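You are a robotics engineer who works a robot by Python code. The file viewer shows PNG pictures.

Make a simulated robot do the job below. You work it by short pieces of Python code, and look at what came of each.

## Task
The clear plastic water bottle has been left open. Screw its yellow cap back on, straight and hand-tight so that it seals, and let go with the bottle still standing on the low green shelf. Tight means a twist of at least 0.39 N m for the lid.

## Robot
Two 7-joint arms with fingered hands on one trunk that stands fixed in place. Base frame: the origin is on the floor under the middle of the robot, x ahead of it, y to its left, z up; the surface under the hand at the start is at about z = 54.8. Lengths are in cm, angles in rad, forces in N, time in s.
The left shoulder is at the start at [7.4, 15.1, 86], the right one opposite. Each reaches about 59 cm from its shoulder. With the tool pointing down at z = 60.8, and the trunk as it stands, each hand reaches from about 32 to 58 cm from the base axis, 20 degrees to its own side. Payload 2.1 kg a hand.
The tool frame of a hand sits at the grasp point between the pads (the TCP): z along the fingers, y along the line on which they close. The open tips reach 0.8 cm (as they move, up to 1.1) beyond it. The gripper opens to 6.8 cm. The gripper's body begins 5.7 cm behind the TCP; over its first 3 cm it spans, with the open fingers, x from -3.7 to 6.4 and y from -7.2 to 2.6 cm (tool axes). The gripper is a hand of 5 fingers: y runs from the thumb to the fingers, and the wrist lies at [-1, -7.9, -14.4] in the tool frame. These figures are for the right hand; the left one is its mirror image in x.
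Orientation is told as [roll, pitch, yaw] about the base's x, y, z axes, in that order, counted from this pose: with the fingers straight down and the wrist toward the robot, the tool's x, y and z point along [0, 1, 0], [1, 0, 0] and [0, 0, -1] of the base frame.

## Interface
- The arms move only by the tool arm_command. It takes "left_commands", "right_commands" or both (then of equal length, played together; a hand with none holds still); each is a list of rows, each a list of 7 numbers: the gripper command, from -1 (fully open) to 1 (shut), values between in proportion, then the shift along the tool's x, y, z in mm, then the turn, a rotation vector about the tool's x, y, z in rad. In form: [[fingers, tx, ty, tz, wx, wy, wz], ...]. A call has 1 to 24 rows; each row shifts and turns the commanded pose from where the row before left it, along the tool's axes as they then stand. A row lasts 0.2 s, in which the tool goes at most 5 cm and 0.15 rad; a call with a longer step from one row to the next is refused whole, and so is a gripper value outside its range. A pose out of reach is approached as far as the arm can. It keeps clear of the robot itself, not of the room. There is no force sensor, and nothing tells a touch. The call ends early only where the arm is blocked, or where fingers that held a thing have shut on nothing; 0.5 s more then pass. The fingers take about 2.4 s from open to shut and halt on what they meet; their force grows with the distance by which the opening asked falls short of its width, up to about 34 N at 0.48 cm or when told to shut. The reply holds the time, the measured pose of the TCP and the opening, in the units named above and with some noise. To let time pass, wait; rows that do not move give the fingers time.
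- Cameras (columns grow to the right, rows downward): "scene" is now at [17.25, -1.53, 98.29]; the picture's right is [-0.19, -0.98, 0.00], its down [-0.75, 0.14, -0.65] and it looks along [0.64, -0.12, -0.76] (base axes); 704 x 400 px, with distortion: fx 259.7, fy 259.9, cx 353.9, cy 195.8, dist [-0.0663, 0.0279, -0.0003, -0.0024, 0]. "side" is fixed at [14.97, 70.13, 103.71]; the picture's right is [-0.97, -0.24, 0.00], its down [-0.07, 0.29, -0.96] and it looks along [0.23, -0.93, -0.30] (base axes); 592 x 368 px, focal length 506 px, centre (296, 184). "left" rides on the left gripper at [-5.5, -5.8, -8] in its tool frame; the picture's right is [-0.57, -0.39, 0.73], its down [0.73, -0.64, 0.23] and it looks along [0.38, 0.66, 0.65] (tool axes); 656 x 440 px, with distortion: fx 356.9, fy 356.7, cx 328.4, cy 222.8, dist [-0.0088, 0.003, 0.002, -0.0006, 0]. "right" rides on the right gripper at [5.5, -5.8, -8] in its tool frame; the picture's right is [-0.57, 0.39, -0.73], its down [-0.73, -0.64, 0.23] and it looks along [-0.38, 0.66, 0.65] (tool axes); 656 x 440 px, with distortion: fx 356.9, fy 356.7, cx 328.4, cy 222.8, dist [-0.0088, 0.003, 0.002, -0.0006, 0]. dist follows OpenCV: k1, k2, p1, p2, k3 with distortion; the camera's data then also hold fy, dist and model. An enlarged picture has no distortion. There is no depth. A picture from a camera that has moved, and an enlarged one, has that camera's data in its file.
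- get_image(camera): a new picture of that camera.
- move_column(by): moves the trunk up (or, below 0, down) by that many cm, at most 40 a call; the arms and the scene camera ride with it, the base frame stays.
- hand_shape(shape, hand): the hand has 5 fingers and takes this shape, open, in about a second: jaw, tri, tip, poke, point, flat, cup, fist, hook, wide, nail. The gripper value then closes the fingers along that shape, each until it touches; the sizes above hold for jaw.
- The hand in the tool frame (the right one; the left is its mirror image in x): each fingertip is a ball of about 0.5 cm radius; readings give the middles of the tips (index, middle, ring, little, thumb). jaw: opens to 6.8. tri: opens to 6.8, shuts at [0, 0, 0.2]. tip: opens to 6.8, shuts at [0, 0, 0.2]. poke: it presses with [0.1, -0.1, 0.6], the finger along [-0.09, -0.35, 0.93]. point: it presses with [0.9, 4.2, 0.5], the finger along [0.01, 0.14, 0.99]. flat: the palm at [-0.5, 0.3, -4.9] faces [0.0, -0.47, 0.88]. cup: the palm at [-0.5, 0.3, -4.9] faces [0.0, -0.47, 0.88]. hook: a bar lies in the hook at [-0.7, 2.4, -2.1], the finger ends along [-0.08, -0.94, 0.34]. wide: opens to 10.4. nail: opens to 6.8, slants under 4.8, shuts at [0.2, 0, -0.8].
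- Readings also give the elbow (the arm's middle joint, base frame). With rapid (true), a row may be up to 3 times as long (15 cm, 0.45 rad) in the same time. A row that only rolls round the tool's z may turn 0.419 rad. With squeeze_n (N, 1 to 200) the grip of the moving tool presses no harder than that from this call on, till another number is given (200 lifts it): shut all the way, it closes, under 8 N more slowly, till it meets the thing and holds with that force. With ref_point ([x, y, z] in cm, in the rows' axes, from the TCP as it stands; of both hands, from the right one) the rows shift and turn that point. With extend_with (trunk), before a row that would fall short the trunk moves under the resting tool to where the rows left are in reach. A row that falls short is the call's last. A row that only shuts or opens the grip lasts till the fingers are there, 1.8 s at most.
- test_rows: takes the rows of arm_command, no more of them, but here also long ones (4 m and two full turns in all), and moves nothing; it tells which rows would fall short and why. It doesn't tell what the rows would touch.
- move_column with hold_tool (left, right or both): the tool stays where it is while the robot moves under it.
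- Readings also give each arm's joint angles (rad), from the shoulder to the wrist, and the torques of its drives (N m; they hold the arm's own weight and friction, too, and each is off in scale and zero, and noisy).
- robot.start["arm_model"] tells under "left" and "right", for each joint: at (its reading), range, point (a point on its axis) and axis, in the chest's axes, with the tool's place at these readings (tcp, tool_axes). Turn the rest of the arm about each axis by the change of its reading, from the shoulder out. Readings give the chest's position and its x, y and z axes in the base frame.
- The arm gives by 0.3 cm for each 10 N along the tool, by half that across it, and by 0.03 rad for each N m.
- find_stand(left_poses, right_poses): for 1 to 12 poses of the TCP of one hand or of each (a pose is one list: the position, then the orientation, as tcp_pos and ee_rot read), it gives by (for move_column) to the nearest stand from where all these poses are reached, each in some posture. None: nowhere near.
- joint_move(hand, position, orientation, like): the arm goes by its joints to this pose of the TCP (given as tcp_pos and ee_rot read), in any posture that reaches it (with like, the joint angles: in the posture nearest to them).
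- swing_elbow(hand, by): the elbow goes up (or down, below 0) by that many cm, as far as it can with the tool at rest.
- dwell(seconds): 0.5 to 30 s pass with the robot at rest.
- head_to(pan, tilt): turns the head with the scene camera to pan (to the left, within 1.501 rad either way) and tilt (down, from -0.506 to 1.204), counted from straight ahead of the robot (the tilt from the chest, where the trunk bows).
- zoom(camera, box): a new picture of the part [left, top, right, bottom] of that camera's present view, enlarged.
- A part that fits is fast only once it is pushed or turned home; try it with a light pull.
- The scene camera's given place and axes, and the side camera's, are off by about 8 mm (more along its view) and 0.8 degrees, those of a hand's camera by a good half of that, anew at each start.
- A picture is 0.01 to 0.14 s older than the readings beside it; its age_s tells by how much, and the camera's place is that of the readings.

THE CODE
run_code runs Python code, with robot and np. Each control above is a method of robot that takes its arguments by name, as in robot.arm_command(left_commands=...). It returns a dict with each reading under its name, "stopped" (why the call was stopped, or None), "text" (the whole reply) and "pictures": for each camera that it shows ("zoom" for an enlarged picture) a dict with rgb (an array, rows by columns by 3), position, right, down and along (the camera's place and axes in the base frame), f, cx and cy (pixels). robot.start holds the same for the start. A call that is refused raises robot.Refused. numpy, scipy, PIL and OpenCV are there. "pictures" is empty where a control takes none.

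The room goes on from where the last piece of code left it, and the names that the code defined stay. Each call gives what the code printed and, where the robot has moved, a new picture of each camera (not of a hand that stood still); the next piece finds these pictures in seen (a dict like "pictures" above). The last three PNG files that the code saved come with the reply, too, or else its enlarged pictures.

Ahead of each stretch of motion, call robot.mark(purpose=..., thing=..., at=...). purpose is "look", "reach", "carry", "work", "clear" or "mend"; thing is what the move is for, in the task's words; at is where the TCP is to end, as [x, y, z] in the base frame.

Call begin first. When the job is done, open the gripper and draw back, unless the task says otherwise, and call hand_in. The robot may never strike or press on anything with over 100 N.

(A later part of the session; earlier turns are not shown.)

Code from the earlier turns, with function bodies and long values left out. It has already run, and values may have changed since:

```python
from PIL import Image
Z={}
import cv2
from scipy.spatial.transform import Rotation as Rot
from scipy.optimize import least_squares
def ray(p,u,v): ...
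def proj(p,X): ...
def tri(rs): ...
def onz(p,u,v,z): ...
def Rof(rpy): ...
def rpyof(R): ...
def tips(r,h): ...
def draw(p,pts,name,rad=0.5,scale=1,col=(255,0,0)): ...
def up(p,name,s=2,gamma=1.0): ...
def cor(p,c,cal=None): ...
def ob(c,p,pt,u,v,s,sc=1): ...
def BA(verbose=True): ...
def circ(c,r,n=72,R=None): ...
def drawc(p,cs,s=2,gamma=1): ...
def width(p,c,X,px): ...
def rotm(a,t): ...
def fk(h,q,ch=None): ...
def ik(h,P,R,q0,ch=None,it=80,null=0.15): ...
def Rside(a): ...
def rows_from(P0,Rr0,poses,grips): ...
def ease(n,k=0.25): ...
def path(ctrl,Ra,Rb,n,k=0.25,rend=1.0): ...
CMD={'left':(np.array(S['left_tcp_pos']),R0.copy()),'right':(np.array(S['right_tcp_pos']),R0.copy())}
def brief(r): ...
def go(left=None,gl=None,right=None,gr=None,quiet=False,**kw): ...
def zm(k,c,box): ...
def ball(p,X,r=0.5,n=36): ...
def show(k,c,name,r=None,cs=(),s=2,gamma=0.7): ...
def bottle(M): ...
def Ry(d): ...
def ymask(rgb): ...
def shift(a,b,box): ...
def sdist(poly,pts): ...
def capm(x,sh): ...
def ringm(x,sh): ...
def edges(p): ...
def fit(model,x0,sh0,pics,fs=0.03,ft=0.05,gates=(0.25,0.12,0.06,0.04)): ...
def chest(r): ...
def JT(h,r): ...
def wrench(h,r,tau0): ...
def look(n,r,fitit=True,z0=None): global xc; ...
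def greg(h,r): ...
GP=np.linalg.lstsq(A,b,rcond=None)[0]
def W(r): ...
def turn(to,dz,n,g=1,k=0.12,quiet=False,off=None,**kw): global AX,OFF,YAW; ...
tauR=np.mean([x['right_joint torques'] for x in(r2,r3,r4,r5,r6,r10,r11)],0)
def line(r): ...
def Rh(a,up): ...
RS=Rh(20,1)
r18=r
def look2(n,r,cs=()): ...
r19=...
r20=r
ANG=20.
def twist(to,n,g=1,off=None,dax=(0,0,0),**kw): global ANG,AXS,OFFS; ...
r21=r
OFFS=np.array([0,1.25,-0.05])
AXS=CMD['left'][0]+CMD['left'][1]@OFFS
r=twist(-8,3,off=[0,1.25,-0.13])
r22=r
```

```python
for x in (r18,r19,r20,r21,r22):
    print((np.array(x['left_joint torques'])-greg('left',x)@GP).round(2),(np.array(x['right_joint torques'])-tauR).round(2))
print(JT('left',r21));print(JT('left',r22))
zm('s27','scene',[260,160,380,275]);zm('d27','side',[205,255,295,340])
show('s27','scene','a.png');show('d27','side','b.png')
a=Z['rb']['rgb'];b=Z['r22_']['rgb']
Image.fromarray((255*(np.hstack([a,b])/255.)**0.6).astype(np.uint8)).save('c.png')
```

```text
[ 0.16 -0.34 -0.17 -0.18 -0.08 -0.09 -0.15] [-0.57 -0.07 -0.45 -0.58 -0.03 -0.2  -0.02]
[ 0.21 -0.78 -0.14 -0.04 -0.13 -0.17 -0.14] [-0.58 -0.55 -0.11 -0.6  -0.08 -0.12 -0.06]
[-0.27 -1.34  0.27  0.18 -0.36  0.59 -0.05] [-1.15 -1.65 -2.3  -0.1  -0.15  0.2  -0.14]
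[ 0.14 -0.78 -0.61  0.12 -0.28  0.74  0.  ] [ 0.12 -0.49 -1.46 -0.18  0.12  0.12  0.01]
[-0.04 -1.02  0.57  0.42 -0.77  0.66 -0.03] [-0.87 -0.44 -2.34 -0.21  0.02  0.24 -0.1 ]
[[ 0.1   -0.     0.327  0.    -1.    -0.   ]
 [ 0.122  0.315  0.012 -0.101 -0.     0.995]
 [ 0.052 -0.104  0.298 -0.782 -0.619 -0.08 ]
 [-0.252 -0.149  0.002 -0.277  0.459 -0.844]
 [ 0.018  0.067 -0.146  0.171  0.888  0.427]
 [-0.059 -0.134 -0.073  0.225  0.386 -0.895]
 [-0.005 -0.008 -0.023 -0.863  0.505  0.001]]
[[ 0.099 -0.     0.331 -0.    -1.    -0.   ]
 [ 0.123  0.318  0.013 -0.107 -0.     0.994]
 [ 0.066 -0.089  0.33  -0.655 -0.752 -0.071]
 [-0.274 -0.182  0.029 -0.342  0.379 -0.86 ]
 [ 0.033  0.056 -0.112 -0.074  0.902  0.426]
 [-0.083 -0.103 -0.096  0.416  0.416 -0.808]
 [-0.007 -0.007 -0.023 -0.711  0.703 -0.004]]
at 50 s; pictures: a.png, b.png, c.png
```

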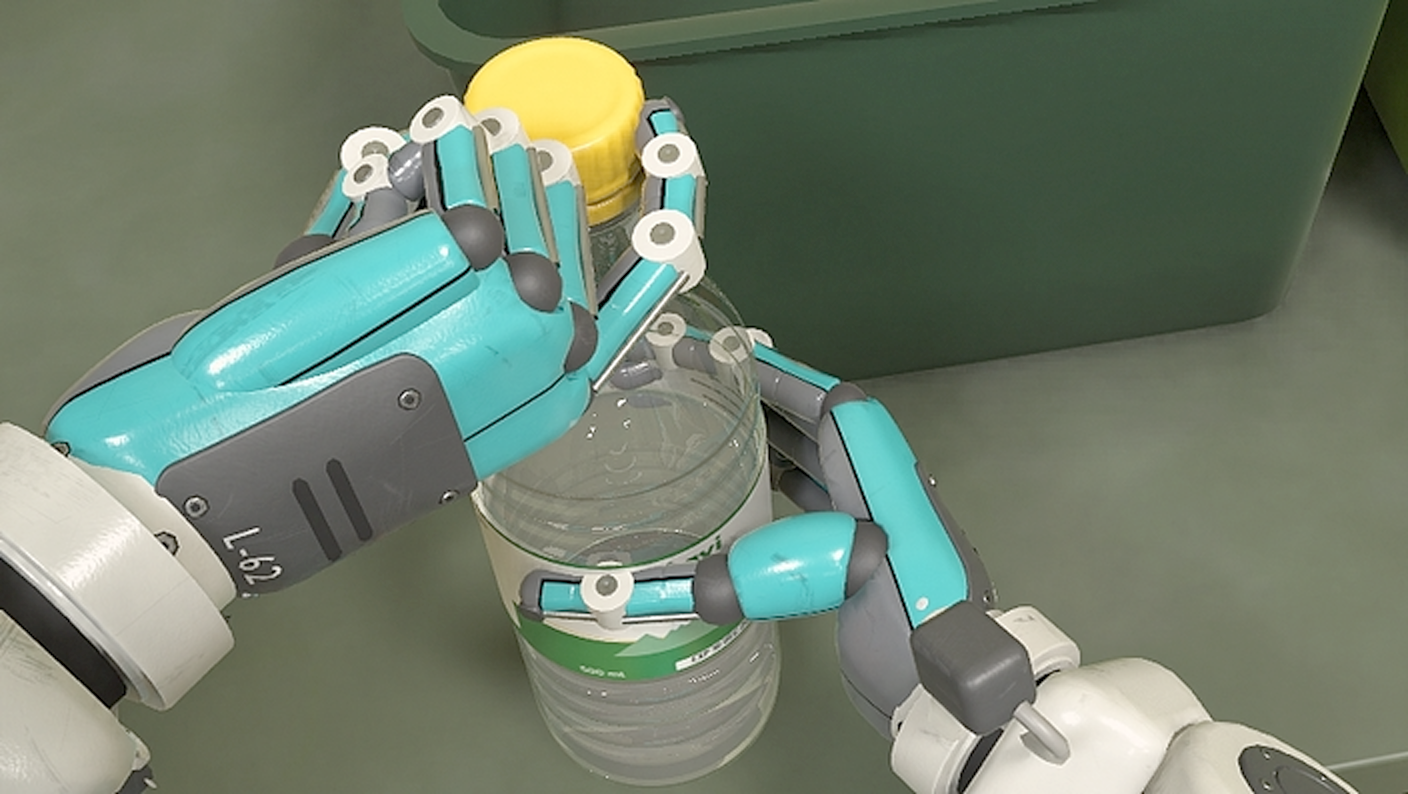

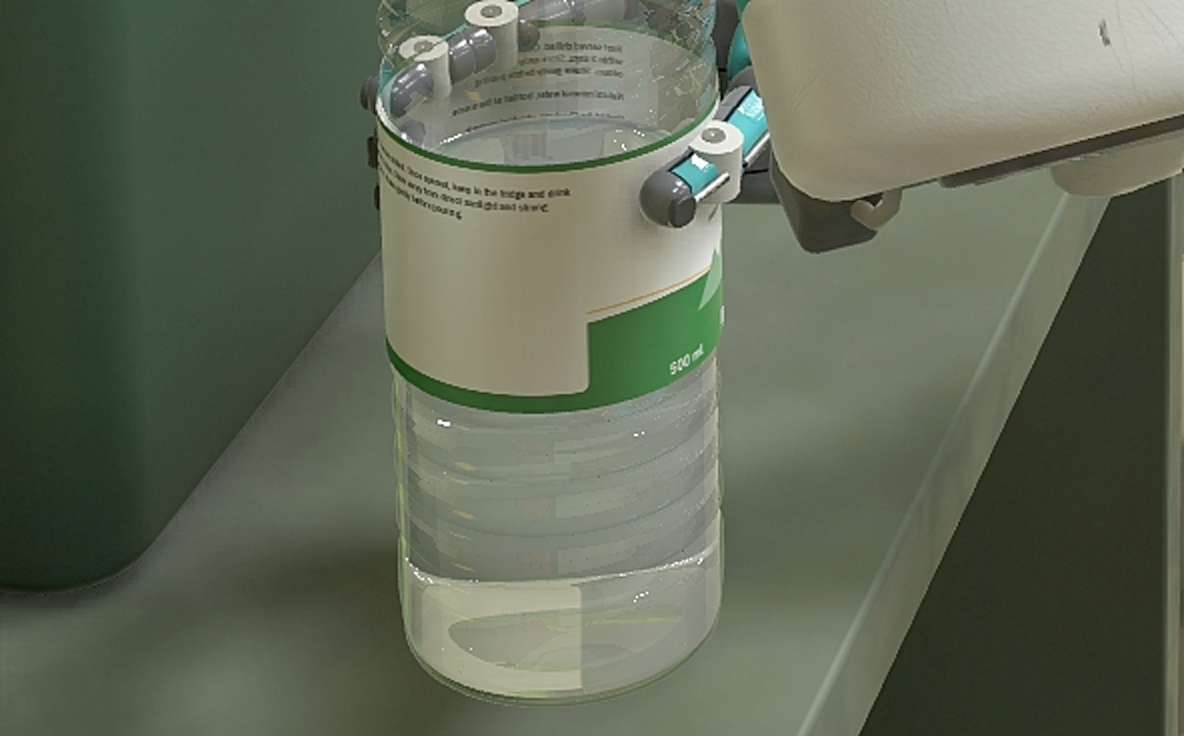

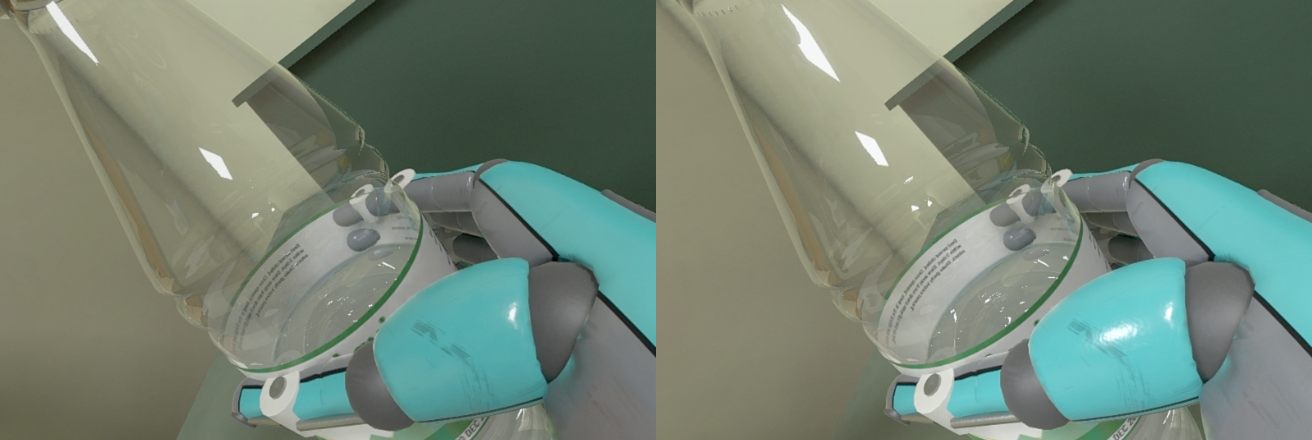

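```python
from scipy.ndimage import map_coordinates,gaussian_filter,gaussian_filter1d
def fit1(p,X0,tilt=(0,0)):
    E=edges(p);X0=np.array(X0,float);x=np.zeros(2)
    pos=lambda x:X0+x[0]*p['right']+x[1]*p['down']
    def ds(x,E): return (sdist(proj(p,np.vstack(capm(np.r_[pos(x),tilt],[1.27,1.57,1.585]))),E)+0.5)*((X0-p['position'])@p['along'])/p['f']
    v0=proj(p,X0+[0,0,0.2])[0][1];E=E[E[:,1]<v0]
    for g in(0.25,0.12,0.06,0.035,0.03):
        Es=E[abs(ds(x,E))<g];x=least_squares(lambda x:ds(x,Es)/0.01,x,loss='soft_l1').x
    return pos(x)
def unwrap(p,X,th,zs,tilt=(0,0),rad=1.55):
    R=Rot.from_rotvec([tilt[0],tilt[1],0]).as_matrix()
    T,Zz=np.meshgrid(np.radians(th),zs);P=np.stack([rad*np.cos(T),rad*np.sin(T),Zz],-1).reshape(-1,3)@R.T+X
    u=proj(p,P);return np.stack([map_coordinates(p['rgb'][...,c].astype(float),[u[:,1],u[:,0]],order=3).reshape(T.shape) for c in range(3)],-1)
guess={21:[40.5,1.9,75.18],22:[40.5,1.9,75.18],23:[40.5,1.9,75.18],24:[40.55,1.2,75.2],25:[40.5,1.55,75.18],26:[40.6,1.2,75.2]}
rows=[];rows2=[]
for n,g in guess.items():
    tl_=((1.9-g[1])/20,0)
    for c,k,th,L in(('side','d',np.arange(35,186,.125),rows),('scene','s',np.arange(110,261,.125),rows2)):
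        p=cor(Z[k+str(n)],c);X=fit1(p,g,tl_);U=unwrap(p,X,th,np.linspace(1.3,-0.5,70),tl_)
        gI=np.log(U[...,:2].mean(2).clip(5));hp=gI-gaussian_filter1d(gI,40,axis=1)
        L.append(np.vstack([U.clip(0,255),np.repeat((128+hp[10:45]*1500).clip(0,255)[...,None],3,2)]));print(n,c,X)
Image.fromarray(np.vstack(rows).astype(np.uint8)).save('a.png');Image.fromarray(np.vstack(rows2).astype(np.uint8)).save('b.png')
```

```text
21 side [40.491  1.898 75.178]
21 scene [40.533  1.955 75.2  ]
22 side [40.452  1.9   75.145]
22 scene [40.52   1.91  75.195]
23 side [40.437  1.895 75.148]
23 scene [40.52   1.921 75.194]
24 side [40.541  1.203 75.185]
24 scene [40.617  1.259 75.248]
25 side [40.486  1.548 75.175]
25 scene [40.552  1.66  75.208]
26 side [40.603  1.218 75.148]
26 scene [40.663  1.361 75.23 ]
at 50 s; pictures: a.png, b.png
```

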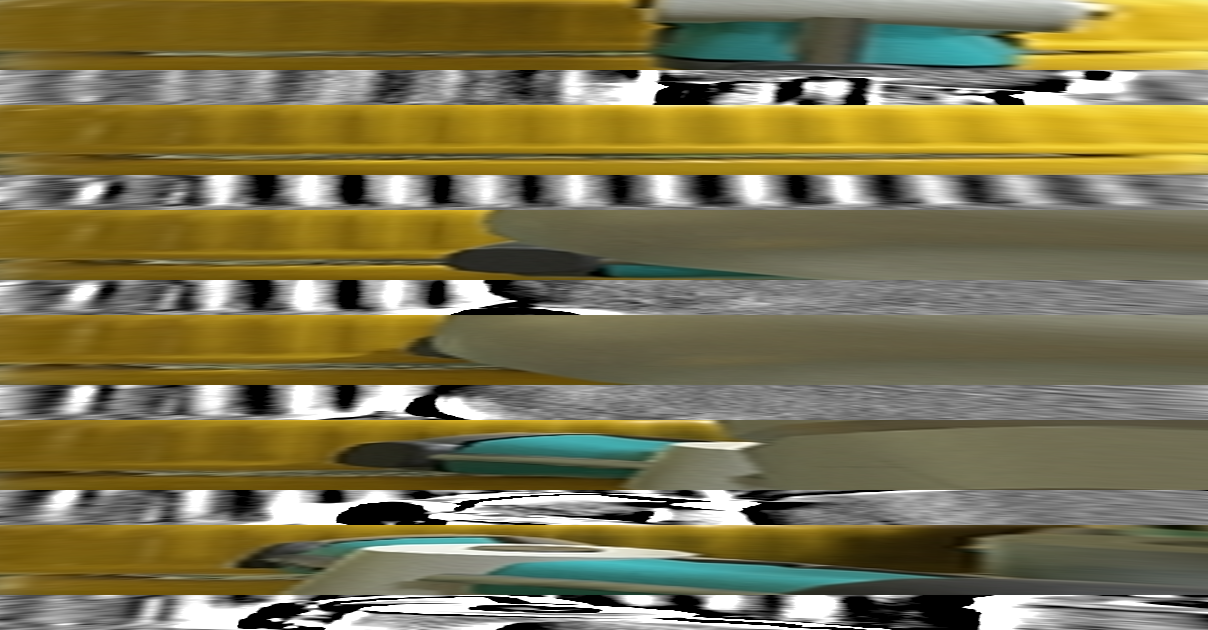

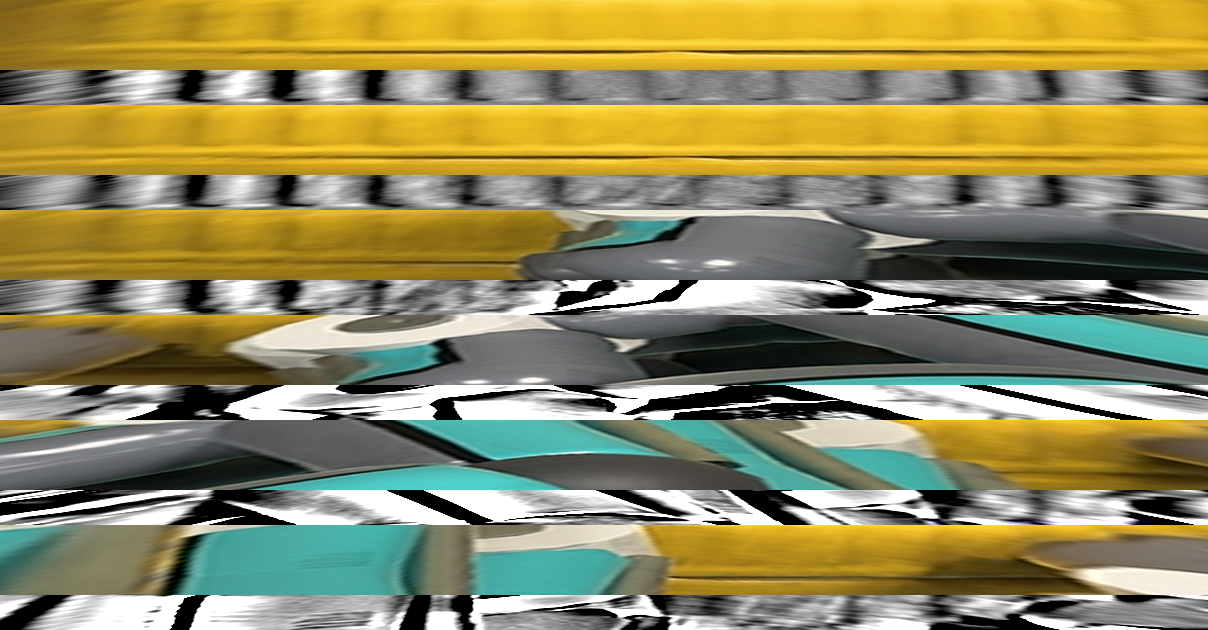

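```python
def fit2(p,X0,tilt):
    E=edges(p);X0=np.array(X0,float);x=np.zeros(2)
    pos=lambda x:X0+x[0]*p['right']+x[1]*p['down']
    def ds(x,E): return (sdist(proj(p,np.vstack(capm(np.r_[pos(x),tilt],[1.27,1.57,1.585]))),E)+0.5)*((X0-p['position'])@p['along'])/p['f']
    a=proj(p,X0+[0,0,0.3])[0];u=proj(p,X0+[0,0,1.3])[0]-a;E=E[(E-a)@u>0]
    for g in(0.2,0.12,0.06,0.035,0.03):
        Es=E[abs(ds(x,E))<g];x=least_squares(lambda x:ds(x,Es)/0.01,x,loss='soft_l1').x
    return pos(x)
gs={22:[40.5,1.9,75.18],23:[40.5,1.9,75.18],24:[40.58,1.23,75.2],25:[40.52,1.6,75.19],26:[40.63,1.29,75.2]}
T=[];zs=np.arange(1.4,-0.9,-0.005)
for n,g in gs.items():
    tl_=((1.9-g[1])/20,0);p=cor(Z['l%d'%n],'left');X=fit2(p,g,tl_)
    v=p['position']-X;a0=np.degrees(np.arctan2(v[1],v[0]))
    th=np.arange(-60,30,0.35)+a0
    U=unwrap(p,X,2*a0-th,zs,tl_);T.append(U);print(n,X,a0,np.linalg.norm(v),np.degrees(np.arcsin(v[2]/np.linalg.norm(v))))
im=(255*(np.hstack(T).clip(0,255)/255)**0.6).astype(np.uint8)
Image.fromarray(cv2.resize(im,None,fx=1,fy=2)).save('a.png')
T=[]
for n in (15,16,17,18,20,21,22):
    g={15:[40.45,1.88,75.25],16:[40.52,1.68,75.2],17:[40.25,1.72,75.17],18:[40.75,2.05,75.17],20:[40.75,2.05,75.17]}.get(n,[40.5,1.9,75.17])
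    tl_=((1.9-g[1])/20,(g[0]-40.4)/20);p=cor(Z['d%d'%n],'side');X=fit1(p,g,tl_);U=unwrap(p,X,np.arange(35,186,.125),np.linspace(1.3,-0.5,70),tl_)
    gI=np.log(U[...,:2].mean(2).clip(5));hp=gI-gaussian_filter1d(gI,40,axis=1)
    T.append(np.vstack([U.clip(0,255),np.repeat((128+hp[10:45]*1500).clip(0,255)[...,None],3,2)]));print(n,X)
Image.fromarray(np.vstack(T).astype(np.uint8)).save('b.png')
```

```text
22 [40.499  1.918 75.203] 175.093678062132 14.11164312922803 -22.44983499680273
23 [40.471  1.904 75.25 ] 167.01396052713596 11.650538029111695 -27.646766564630532
24 [40.592  1.206 75.146] 163.85079679076932 11.63903138251511 -27.270122288728523
25 [40.464  1.571 75.252] 147.6269601825112 11.995813856347818 -26.22200540360052
26 [40.574  1.293 75.287] 132.34043501600394 12.271050367010323 -26.498301441978104
15 [40.411  1.881 75.219]
16 [40.52   1.687 75.18 ]
17 [40.151  1.683 75.205]
18 [40.721  2.038 75.186]
20 [40.7    2.028 75.197]
21 [40.491  1.894 75.181]
22 [40.451  1.896 75.146]
at 50 s; pictures: a.png, b.png
```

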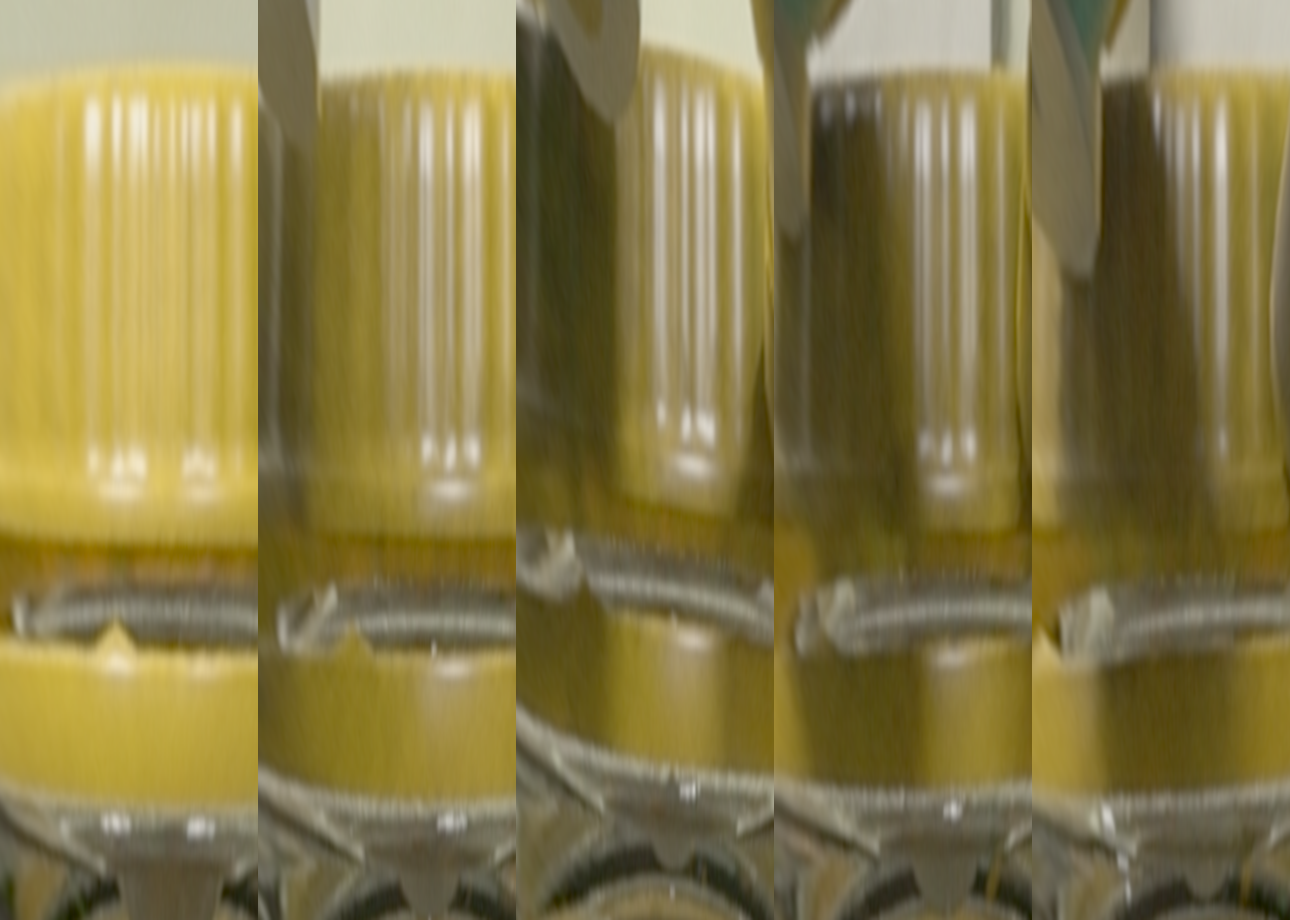

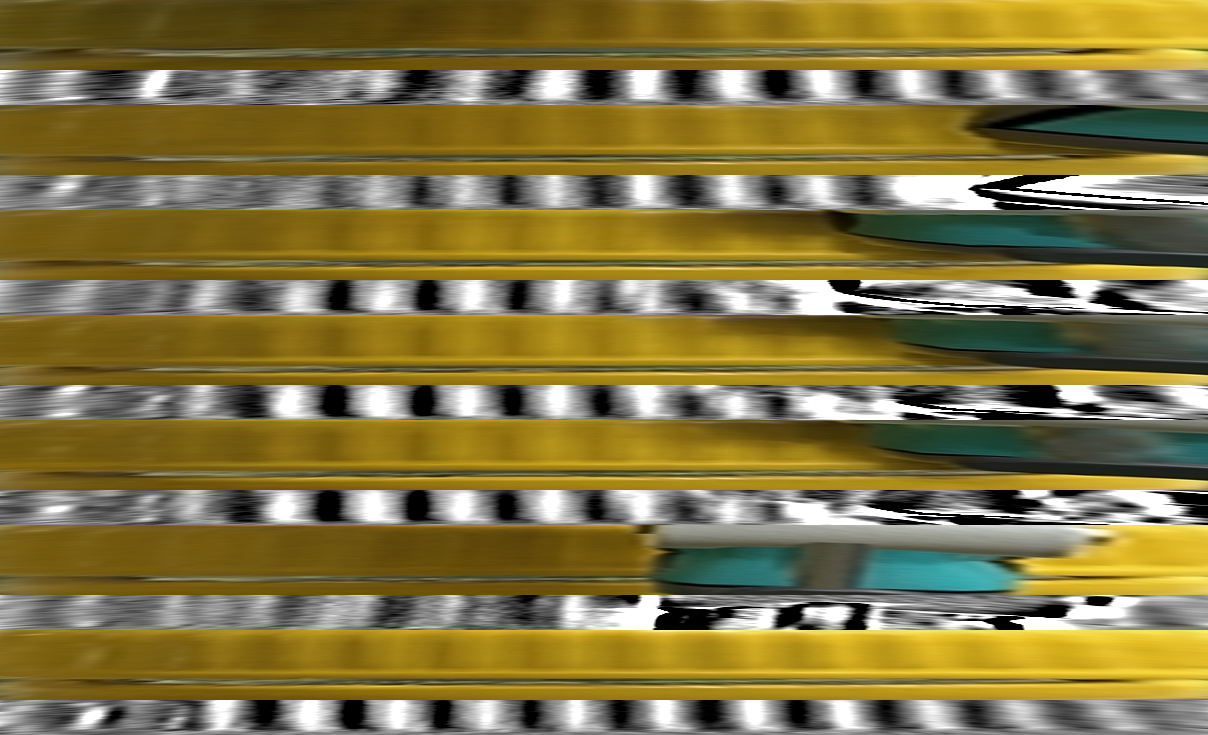

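```python
OFFS=np.array([0,3.0,0.0]);AXS=CMD['left'][0]+CMD['left'][1]@OFFS
r=twist(-16,2,off=[0,3.0,-0.15]);r23=r
Z['r23_']=robot.get_image(camera='right')['pictures']['right']
print((np.array(r['left_joint torques'])-greg('left',r)@GP).round(2),(np.array(r['right_joint torques'])-tauR).round(2))
look2(28,r)
```

```text
t 50.8 stopped None chest [5.82, -0.07, 86.38]
  left [41.35, 2.85, 75.83] [1.572, -0.001, -1.841] gap 3.19 err [-0.06  0.29 -0.05] [-0.001 -0.001  0.009]
    q [1.887, 0.92, -2.121, 2.196, -1.03, -0.579, 0.848] tau [3.59, -0.78, 2.15, 0.43, -0.35, 0.38, 0.06]
    tips [[0.05, 3.33, -0.04], [0.67, -0.12, -3.77], [1.73, -0.36, -4.28], [2.34, -0.39, -4.76], [0.07, -0.1, -0.32]]
  right [40.64, 2.26, 65.11] [1.57, 0.005, -0.327] gap 5.91 err [ 0.15 -0.08  0.11] [ 0.001  0.005 -0.013]
    q [0.354, 0.33, -0.639, 1.759, -0.417, -0.101, 2.316] tau [1.81, -0.32, -2.05, 2.02, 0.02, 0.72, -0.16]
    tips [[0.38, 3.41, 0.19], [-0.77, 3.25, 0.29], [-1.84, 3.21, 0.08], [-2.78, 3.7, -1.22], [0.14, -3.06, 0.34]]
L [ 3.97 -1.17 -1.34  0.05 -0.09 -1.05] R [-1.76  7.46 -2.13 -0.06  0.03  0.21]
[-0.21 -0.92  0.07 -0.08 -0.33  0.62 -0.1 ] [-0.84 -0.91 -3.18  0.17  0.    0.55 -0.15]
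at 51 s; pictures: scene, left, side, a.png, b.png, c.png
```

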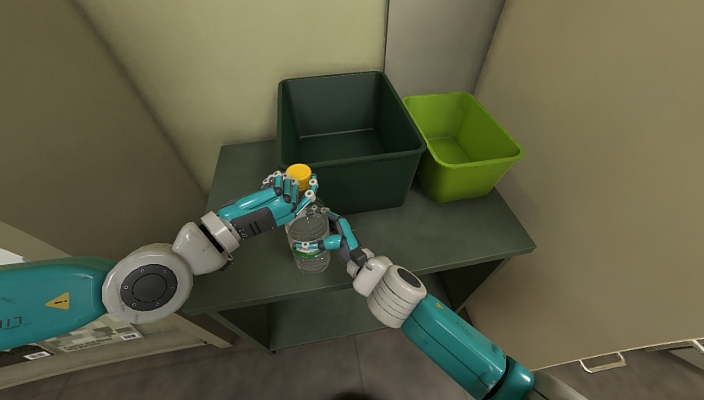

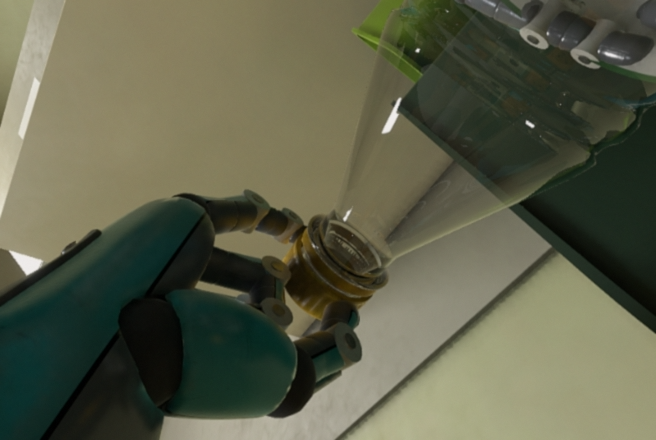

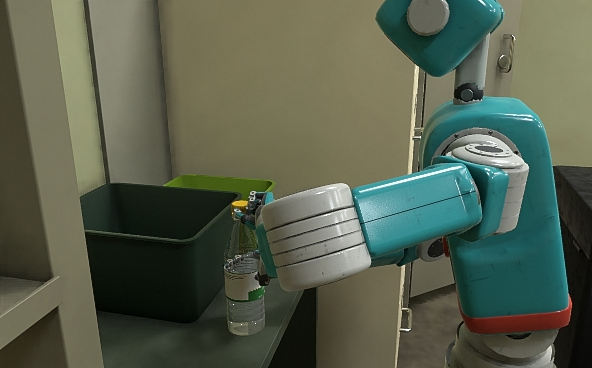

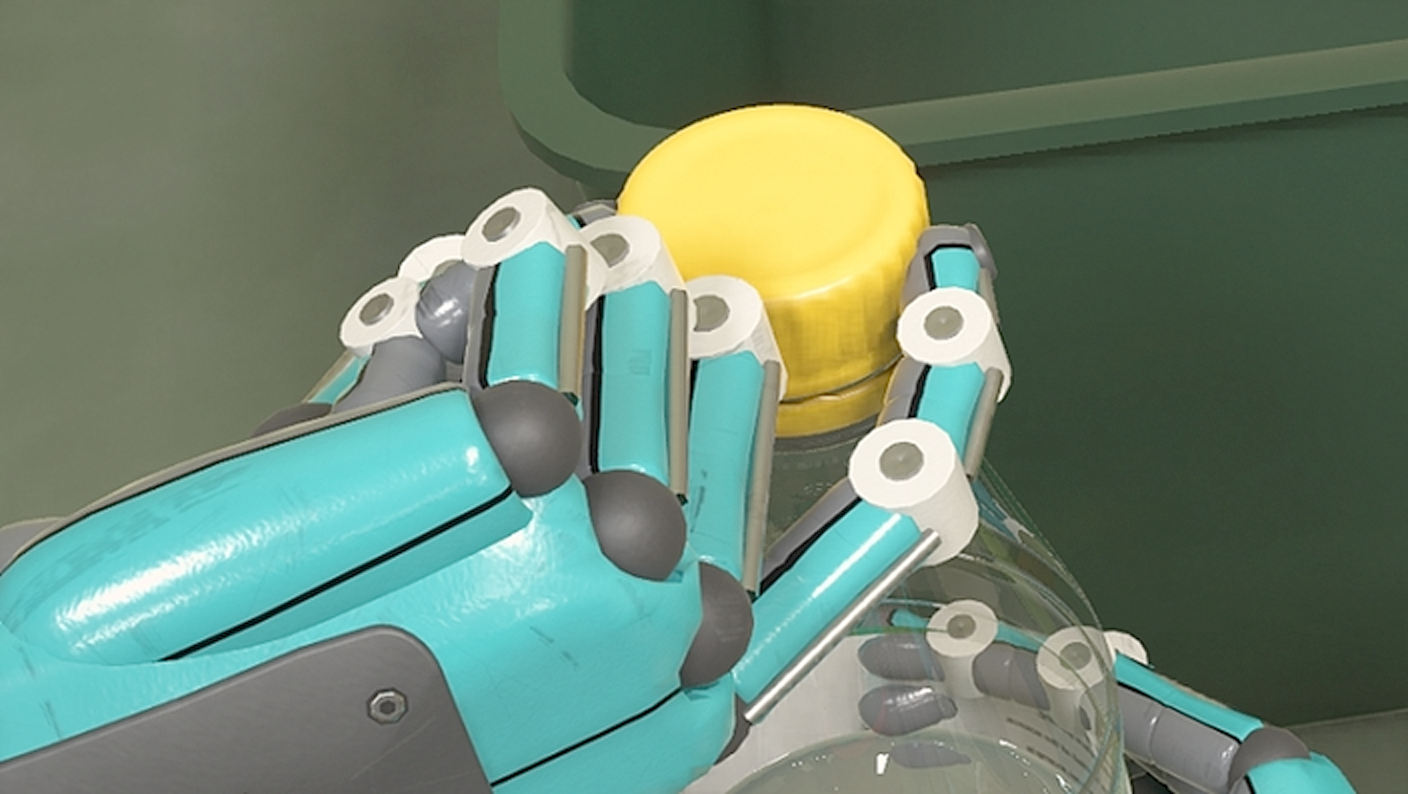

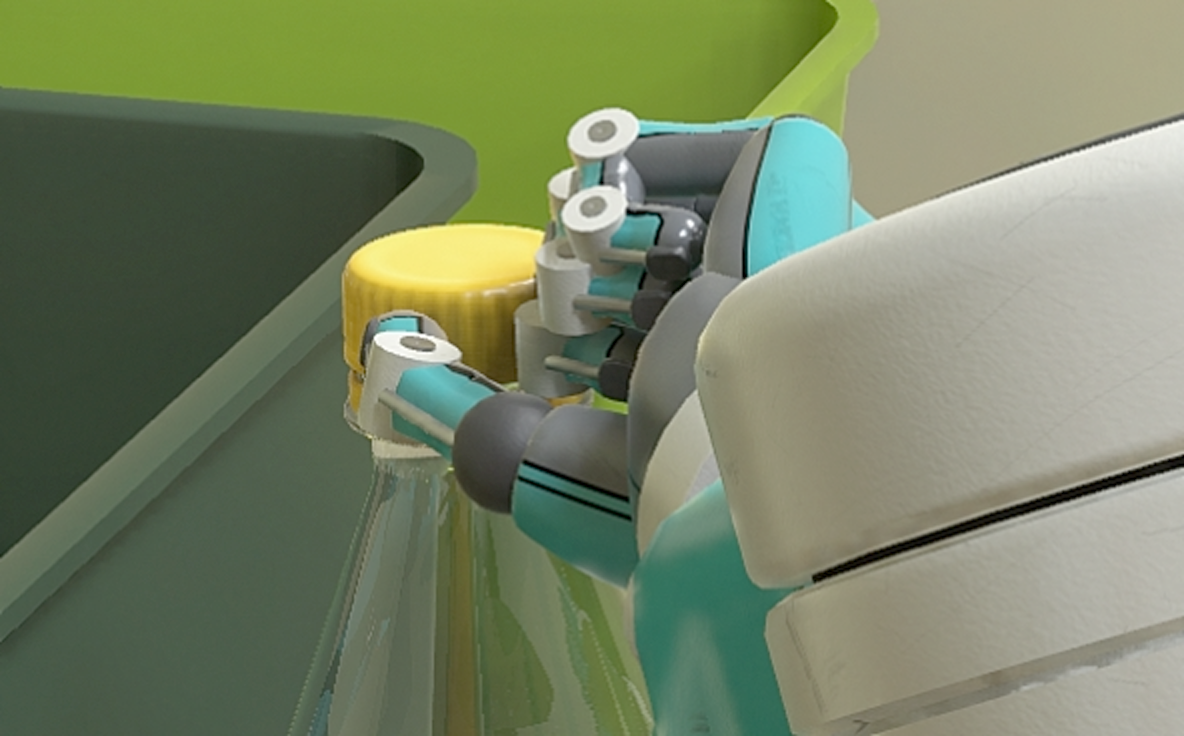

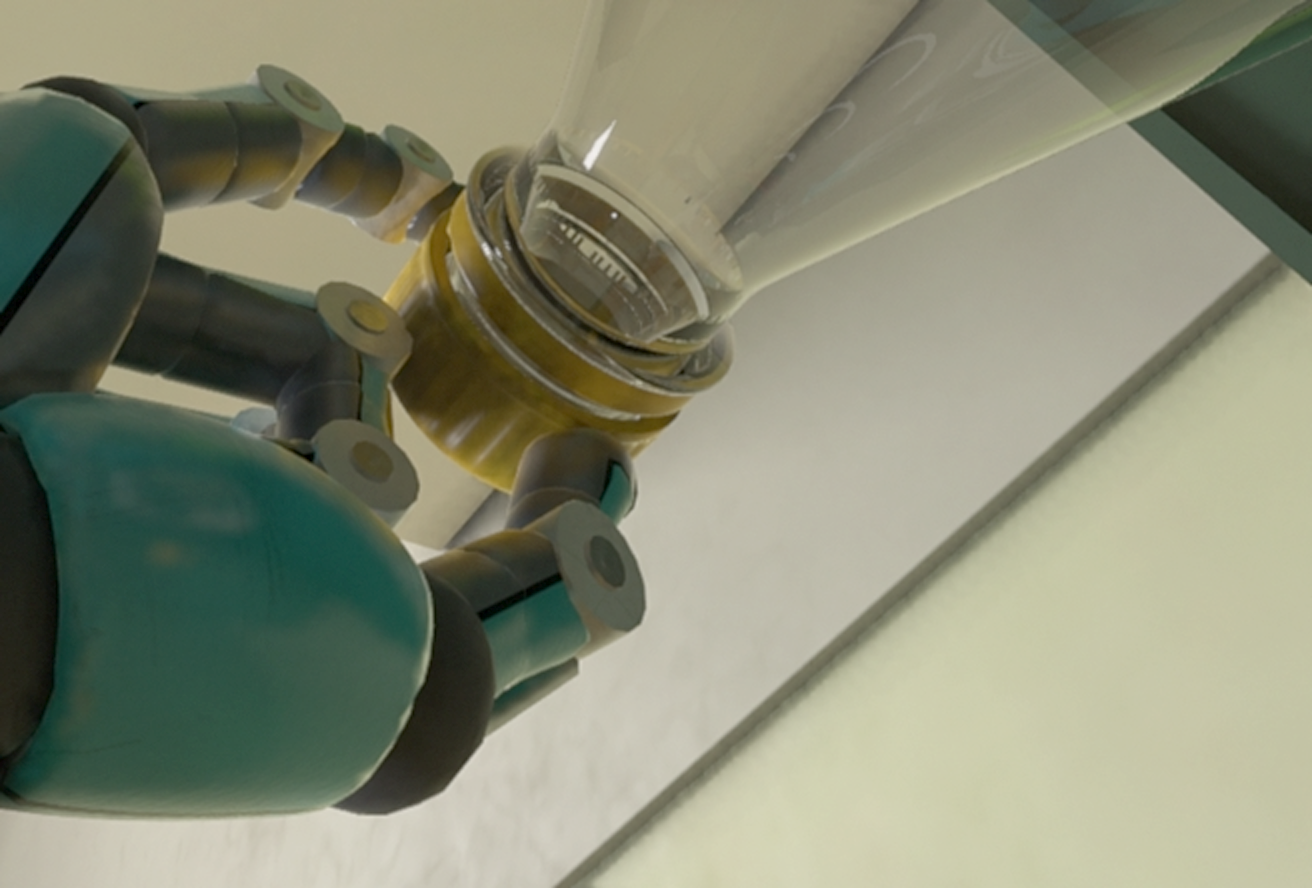

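```python
zm('s29','scene',[260,160,380,275]);zm('d29','side',[205,255,295,340])
guess={22:[40.5,1.9,75.18],25:[40.5,1.55,75.18],26:[40.6,1.2,75.2],28:[40.9,1.2,75.2]}
def ribs(guess):
    rows=[];rows2=[]
    for n,g in guess.items():
        tl_=((1.9-g[1])/20,(g[0]-40.4)/20)
        for c,k,th,L in(('side','d',np.arange(35,186,.125),rows),('scene','s',np.arange(110,261,.125),rows2)):
            p=cor(Z[k+str(n)],c)
            try:X=fit1(p,g,tl_)
            except Exception:X=np.array(g)
            U=unwrap(p,X,th,np.linspace(1.3,-0.5,70),tl_)
            gI=np.log(U[...,:2].mean(2).clip(5));hp=gI-gaussian_filter1d(gI,30,axis=1)
            L.append(np.vstack([U.clip(0,255),np.repeat((128+hp[10:45]*1500).clip(0,255)[...,None],3,2)]));print(n,c,X)
    Image.fromarray(np.vstack(rows+rows2).astype(np.uint8)).save('a.png')
ribs(guess)
show('s29','scene','b.png')
Image.fromarray((255*(np.hstack([Z['rb']['rgb'],Z['r23_']['rgb']])/255.)**0.6).astype(np.uint8)).save('c.png')
```

```text
22 side [40.45   1.899 75.147]
22 scene [40.521  1.911 75.196]
25 side [40.484  1.547 75.176]
25 scene [40.553  1.659 75.209]
26 side [40.602  1.217 75.152]
26 scene [40.664  1.36  75.231]
28 side [40.879  1.2   75.183]
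28 scene [40.973  1.274 75.25 ]
at 51 s; pictures: a.png, b.png, c.png
```

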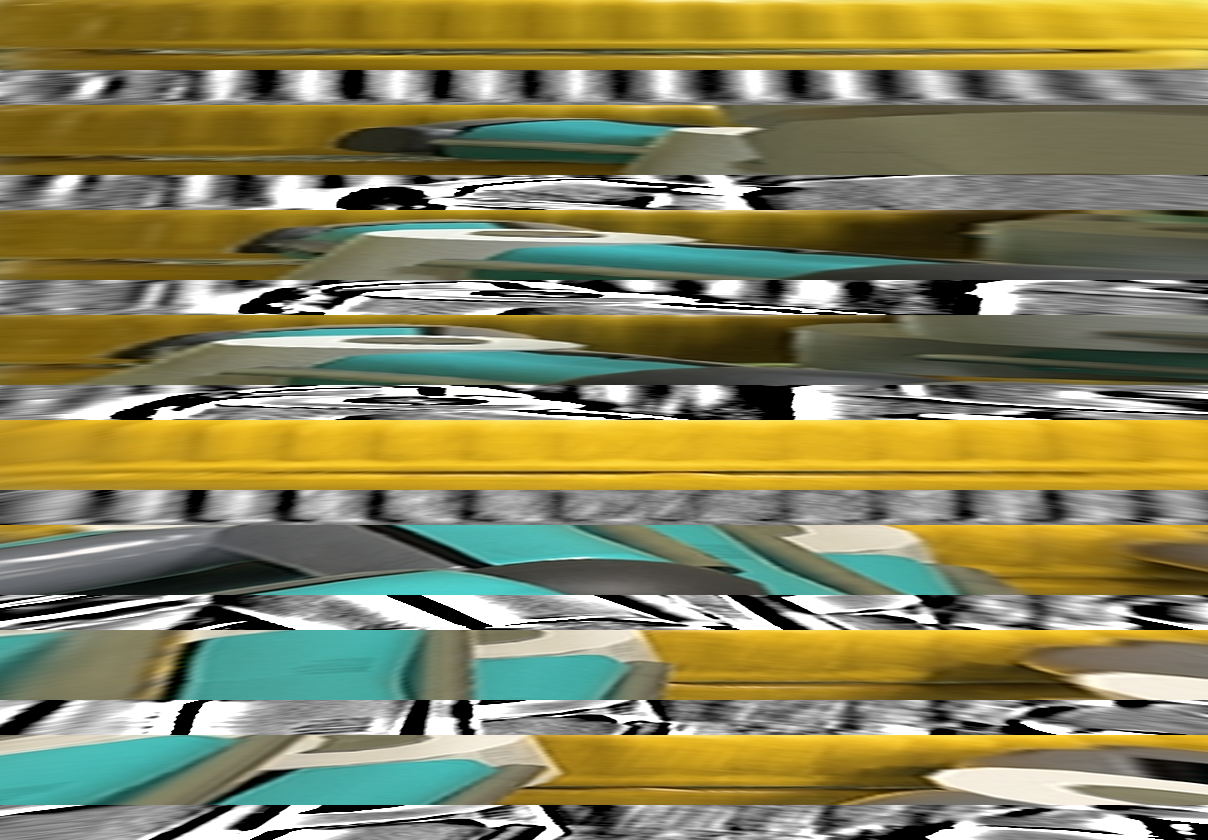

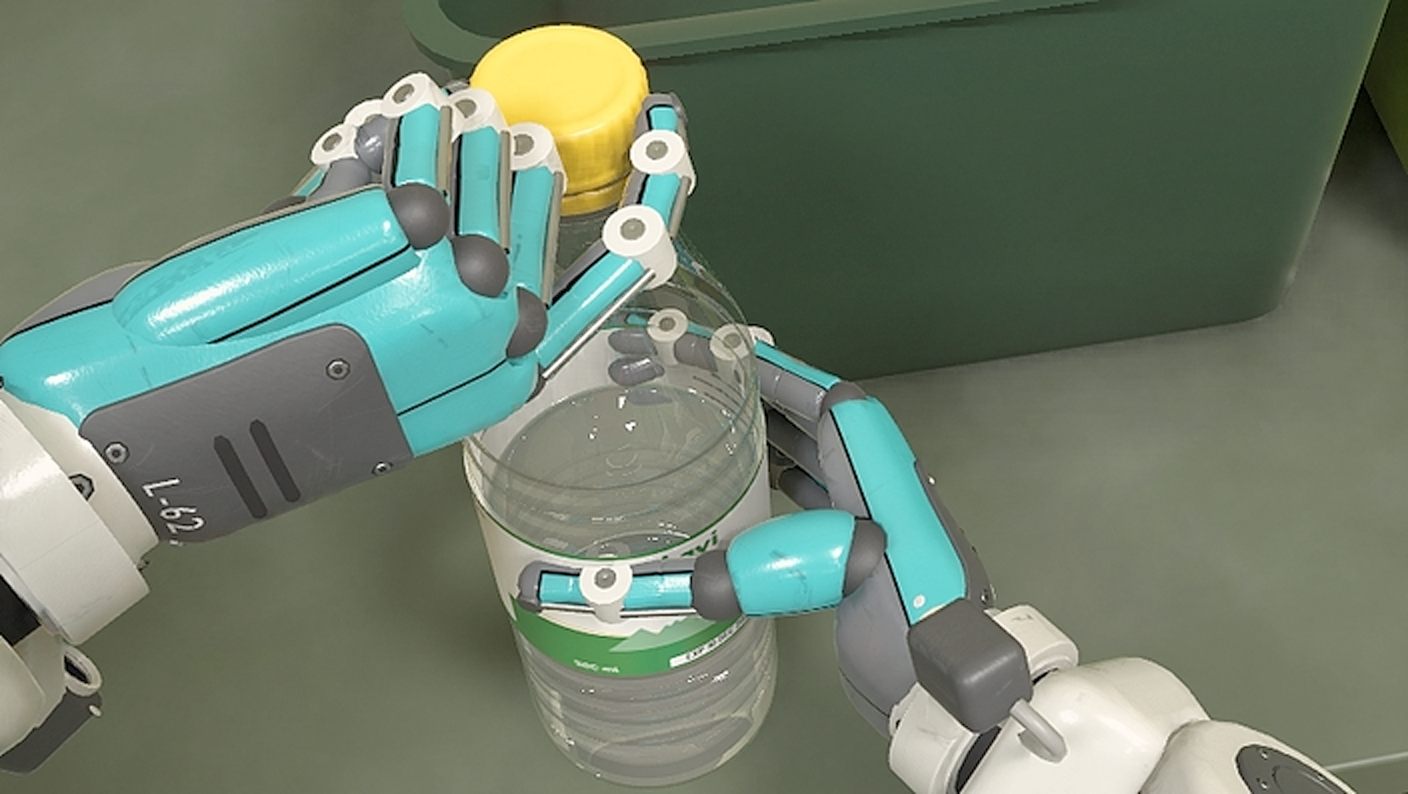

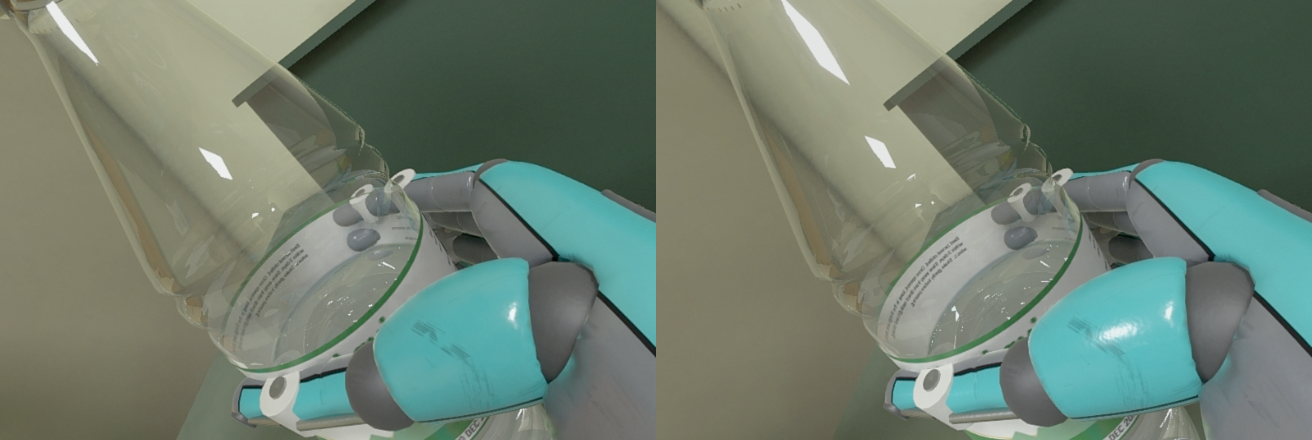

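```python
G_={11:[40.54,1.87,75.48],12:[40.41,1.86,75.47],13:[40.37,1.8,75.35],14:[40.35,1.9,75.25],15:[40.41,1.88,75.22],16:[40.52,1.69,75.18],17:[40.15,1.68,75.2],18:[40.72,2.04,75.19],20:[40.7,2.03,75.2],22:[40.45,1.9,75.15]}
zs=np.arange(0.6,-1.3,-0.004);T=[]
for n,g in G_.items():
    tl_=((1.9-g[1])/20,(g[0]-40.4)/20);p=cor(Z['d%d'%n],'side');X=fit1(p,g,tl_)
    th=np.arange(88,122,.25);U=unwrap(p,X,th,zs,tl_);T.append(U)
    pr=U.mean(1);y=(pr[:,0]-pr[:,2])/pr[:,0].clip(5);d=gaussian_filter1d(y,4,order=1)
    i1=np.argmin(np.where((zs<0.2)&(zs>-0.15),d,0));lo=-0.45-(g[2]-75.18);i2=np.argmin(np.where((zs<lo)&(zs>lo-0.3),d,0))
    th=np.arange(83,128,.125);V=unwrap(p,X,th,np.linspace(0.9,0.3,20),tl_);s=np.log(V[...,:2].mean((0,2)));s=s-np.polyval(np.polyfit(th,s,2),th)
    ph=np.angle((s*np.exp(2j*np.pi*th/11.25)).sum())/2/np.pi*11.25
    print(n,X,'cap bottom to ring bottom',round(zs[i1]-zs[i2],3),'rib phase',round(ph%11.25,1))
Image.fromarray((255*(np.hstack(T).clip(0,255)/255)**0.7).astype(np.uint8)).save('a.png')
# height of the mouth over the ring, from the open bottle
p=cor(Z['d10'],'side')
cs=[circ([40.47,1.85,z],r_) for z,r_ in((76.05,1.25),(74.9,1.54),(74.56,1.54))]
Image.fromarray(drawc(p,cs,4,0.7)[500:1200,700:1600]).save('b.png')
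Image.fromarray(drawc(cor(Z['d22'],'side'),cs,4,0.7)[400:1100,510:1410]).save('c.png')
```

```text
11 [40.513  1.869 75.463] cap bottom to ring bottom 0.9 rib phase 2.9
12 [40.422  1.866 75.46 ] cap bottom to ring bottom 0.884 rib phase 2.7
13 [40.37   1.809 75.324] cap bottom to ring bottom 0.784 rib phase 0.2
14 [40.295  1.884 75.258] cap bottom to ring bottom 0.696 rib phase 2.0
15 [40.412  1.882 75.216] cap bottom to ring bottom 0.696 rib phase 3.1
16 [40.52   1.69  75.181] cap bottom to ring bottom 0.62 rib phase 3.2
17 [40.156  1.68  75.203] cap bottom to ring bottom 0.6 rib phase 3.9
18 [40.718  2.041 75.187] cap bottom to ring bottom 0.596 rib phase 3.4
20 [40.702  2.031 75.197] cap bottom to ring bottom 0.596 rib phase 2.8
22 [40.451  1.901 75.146] cap bottom to ring bottom 0.592 rib phase 5.7
at 51 s; pictures: a.png, b.png, c.png
```

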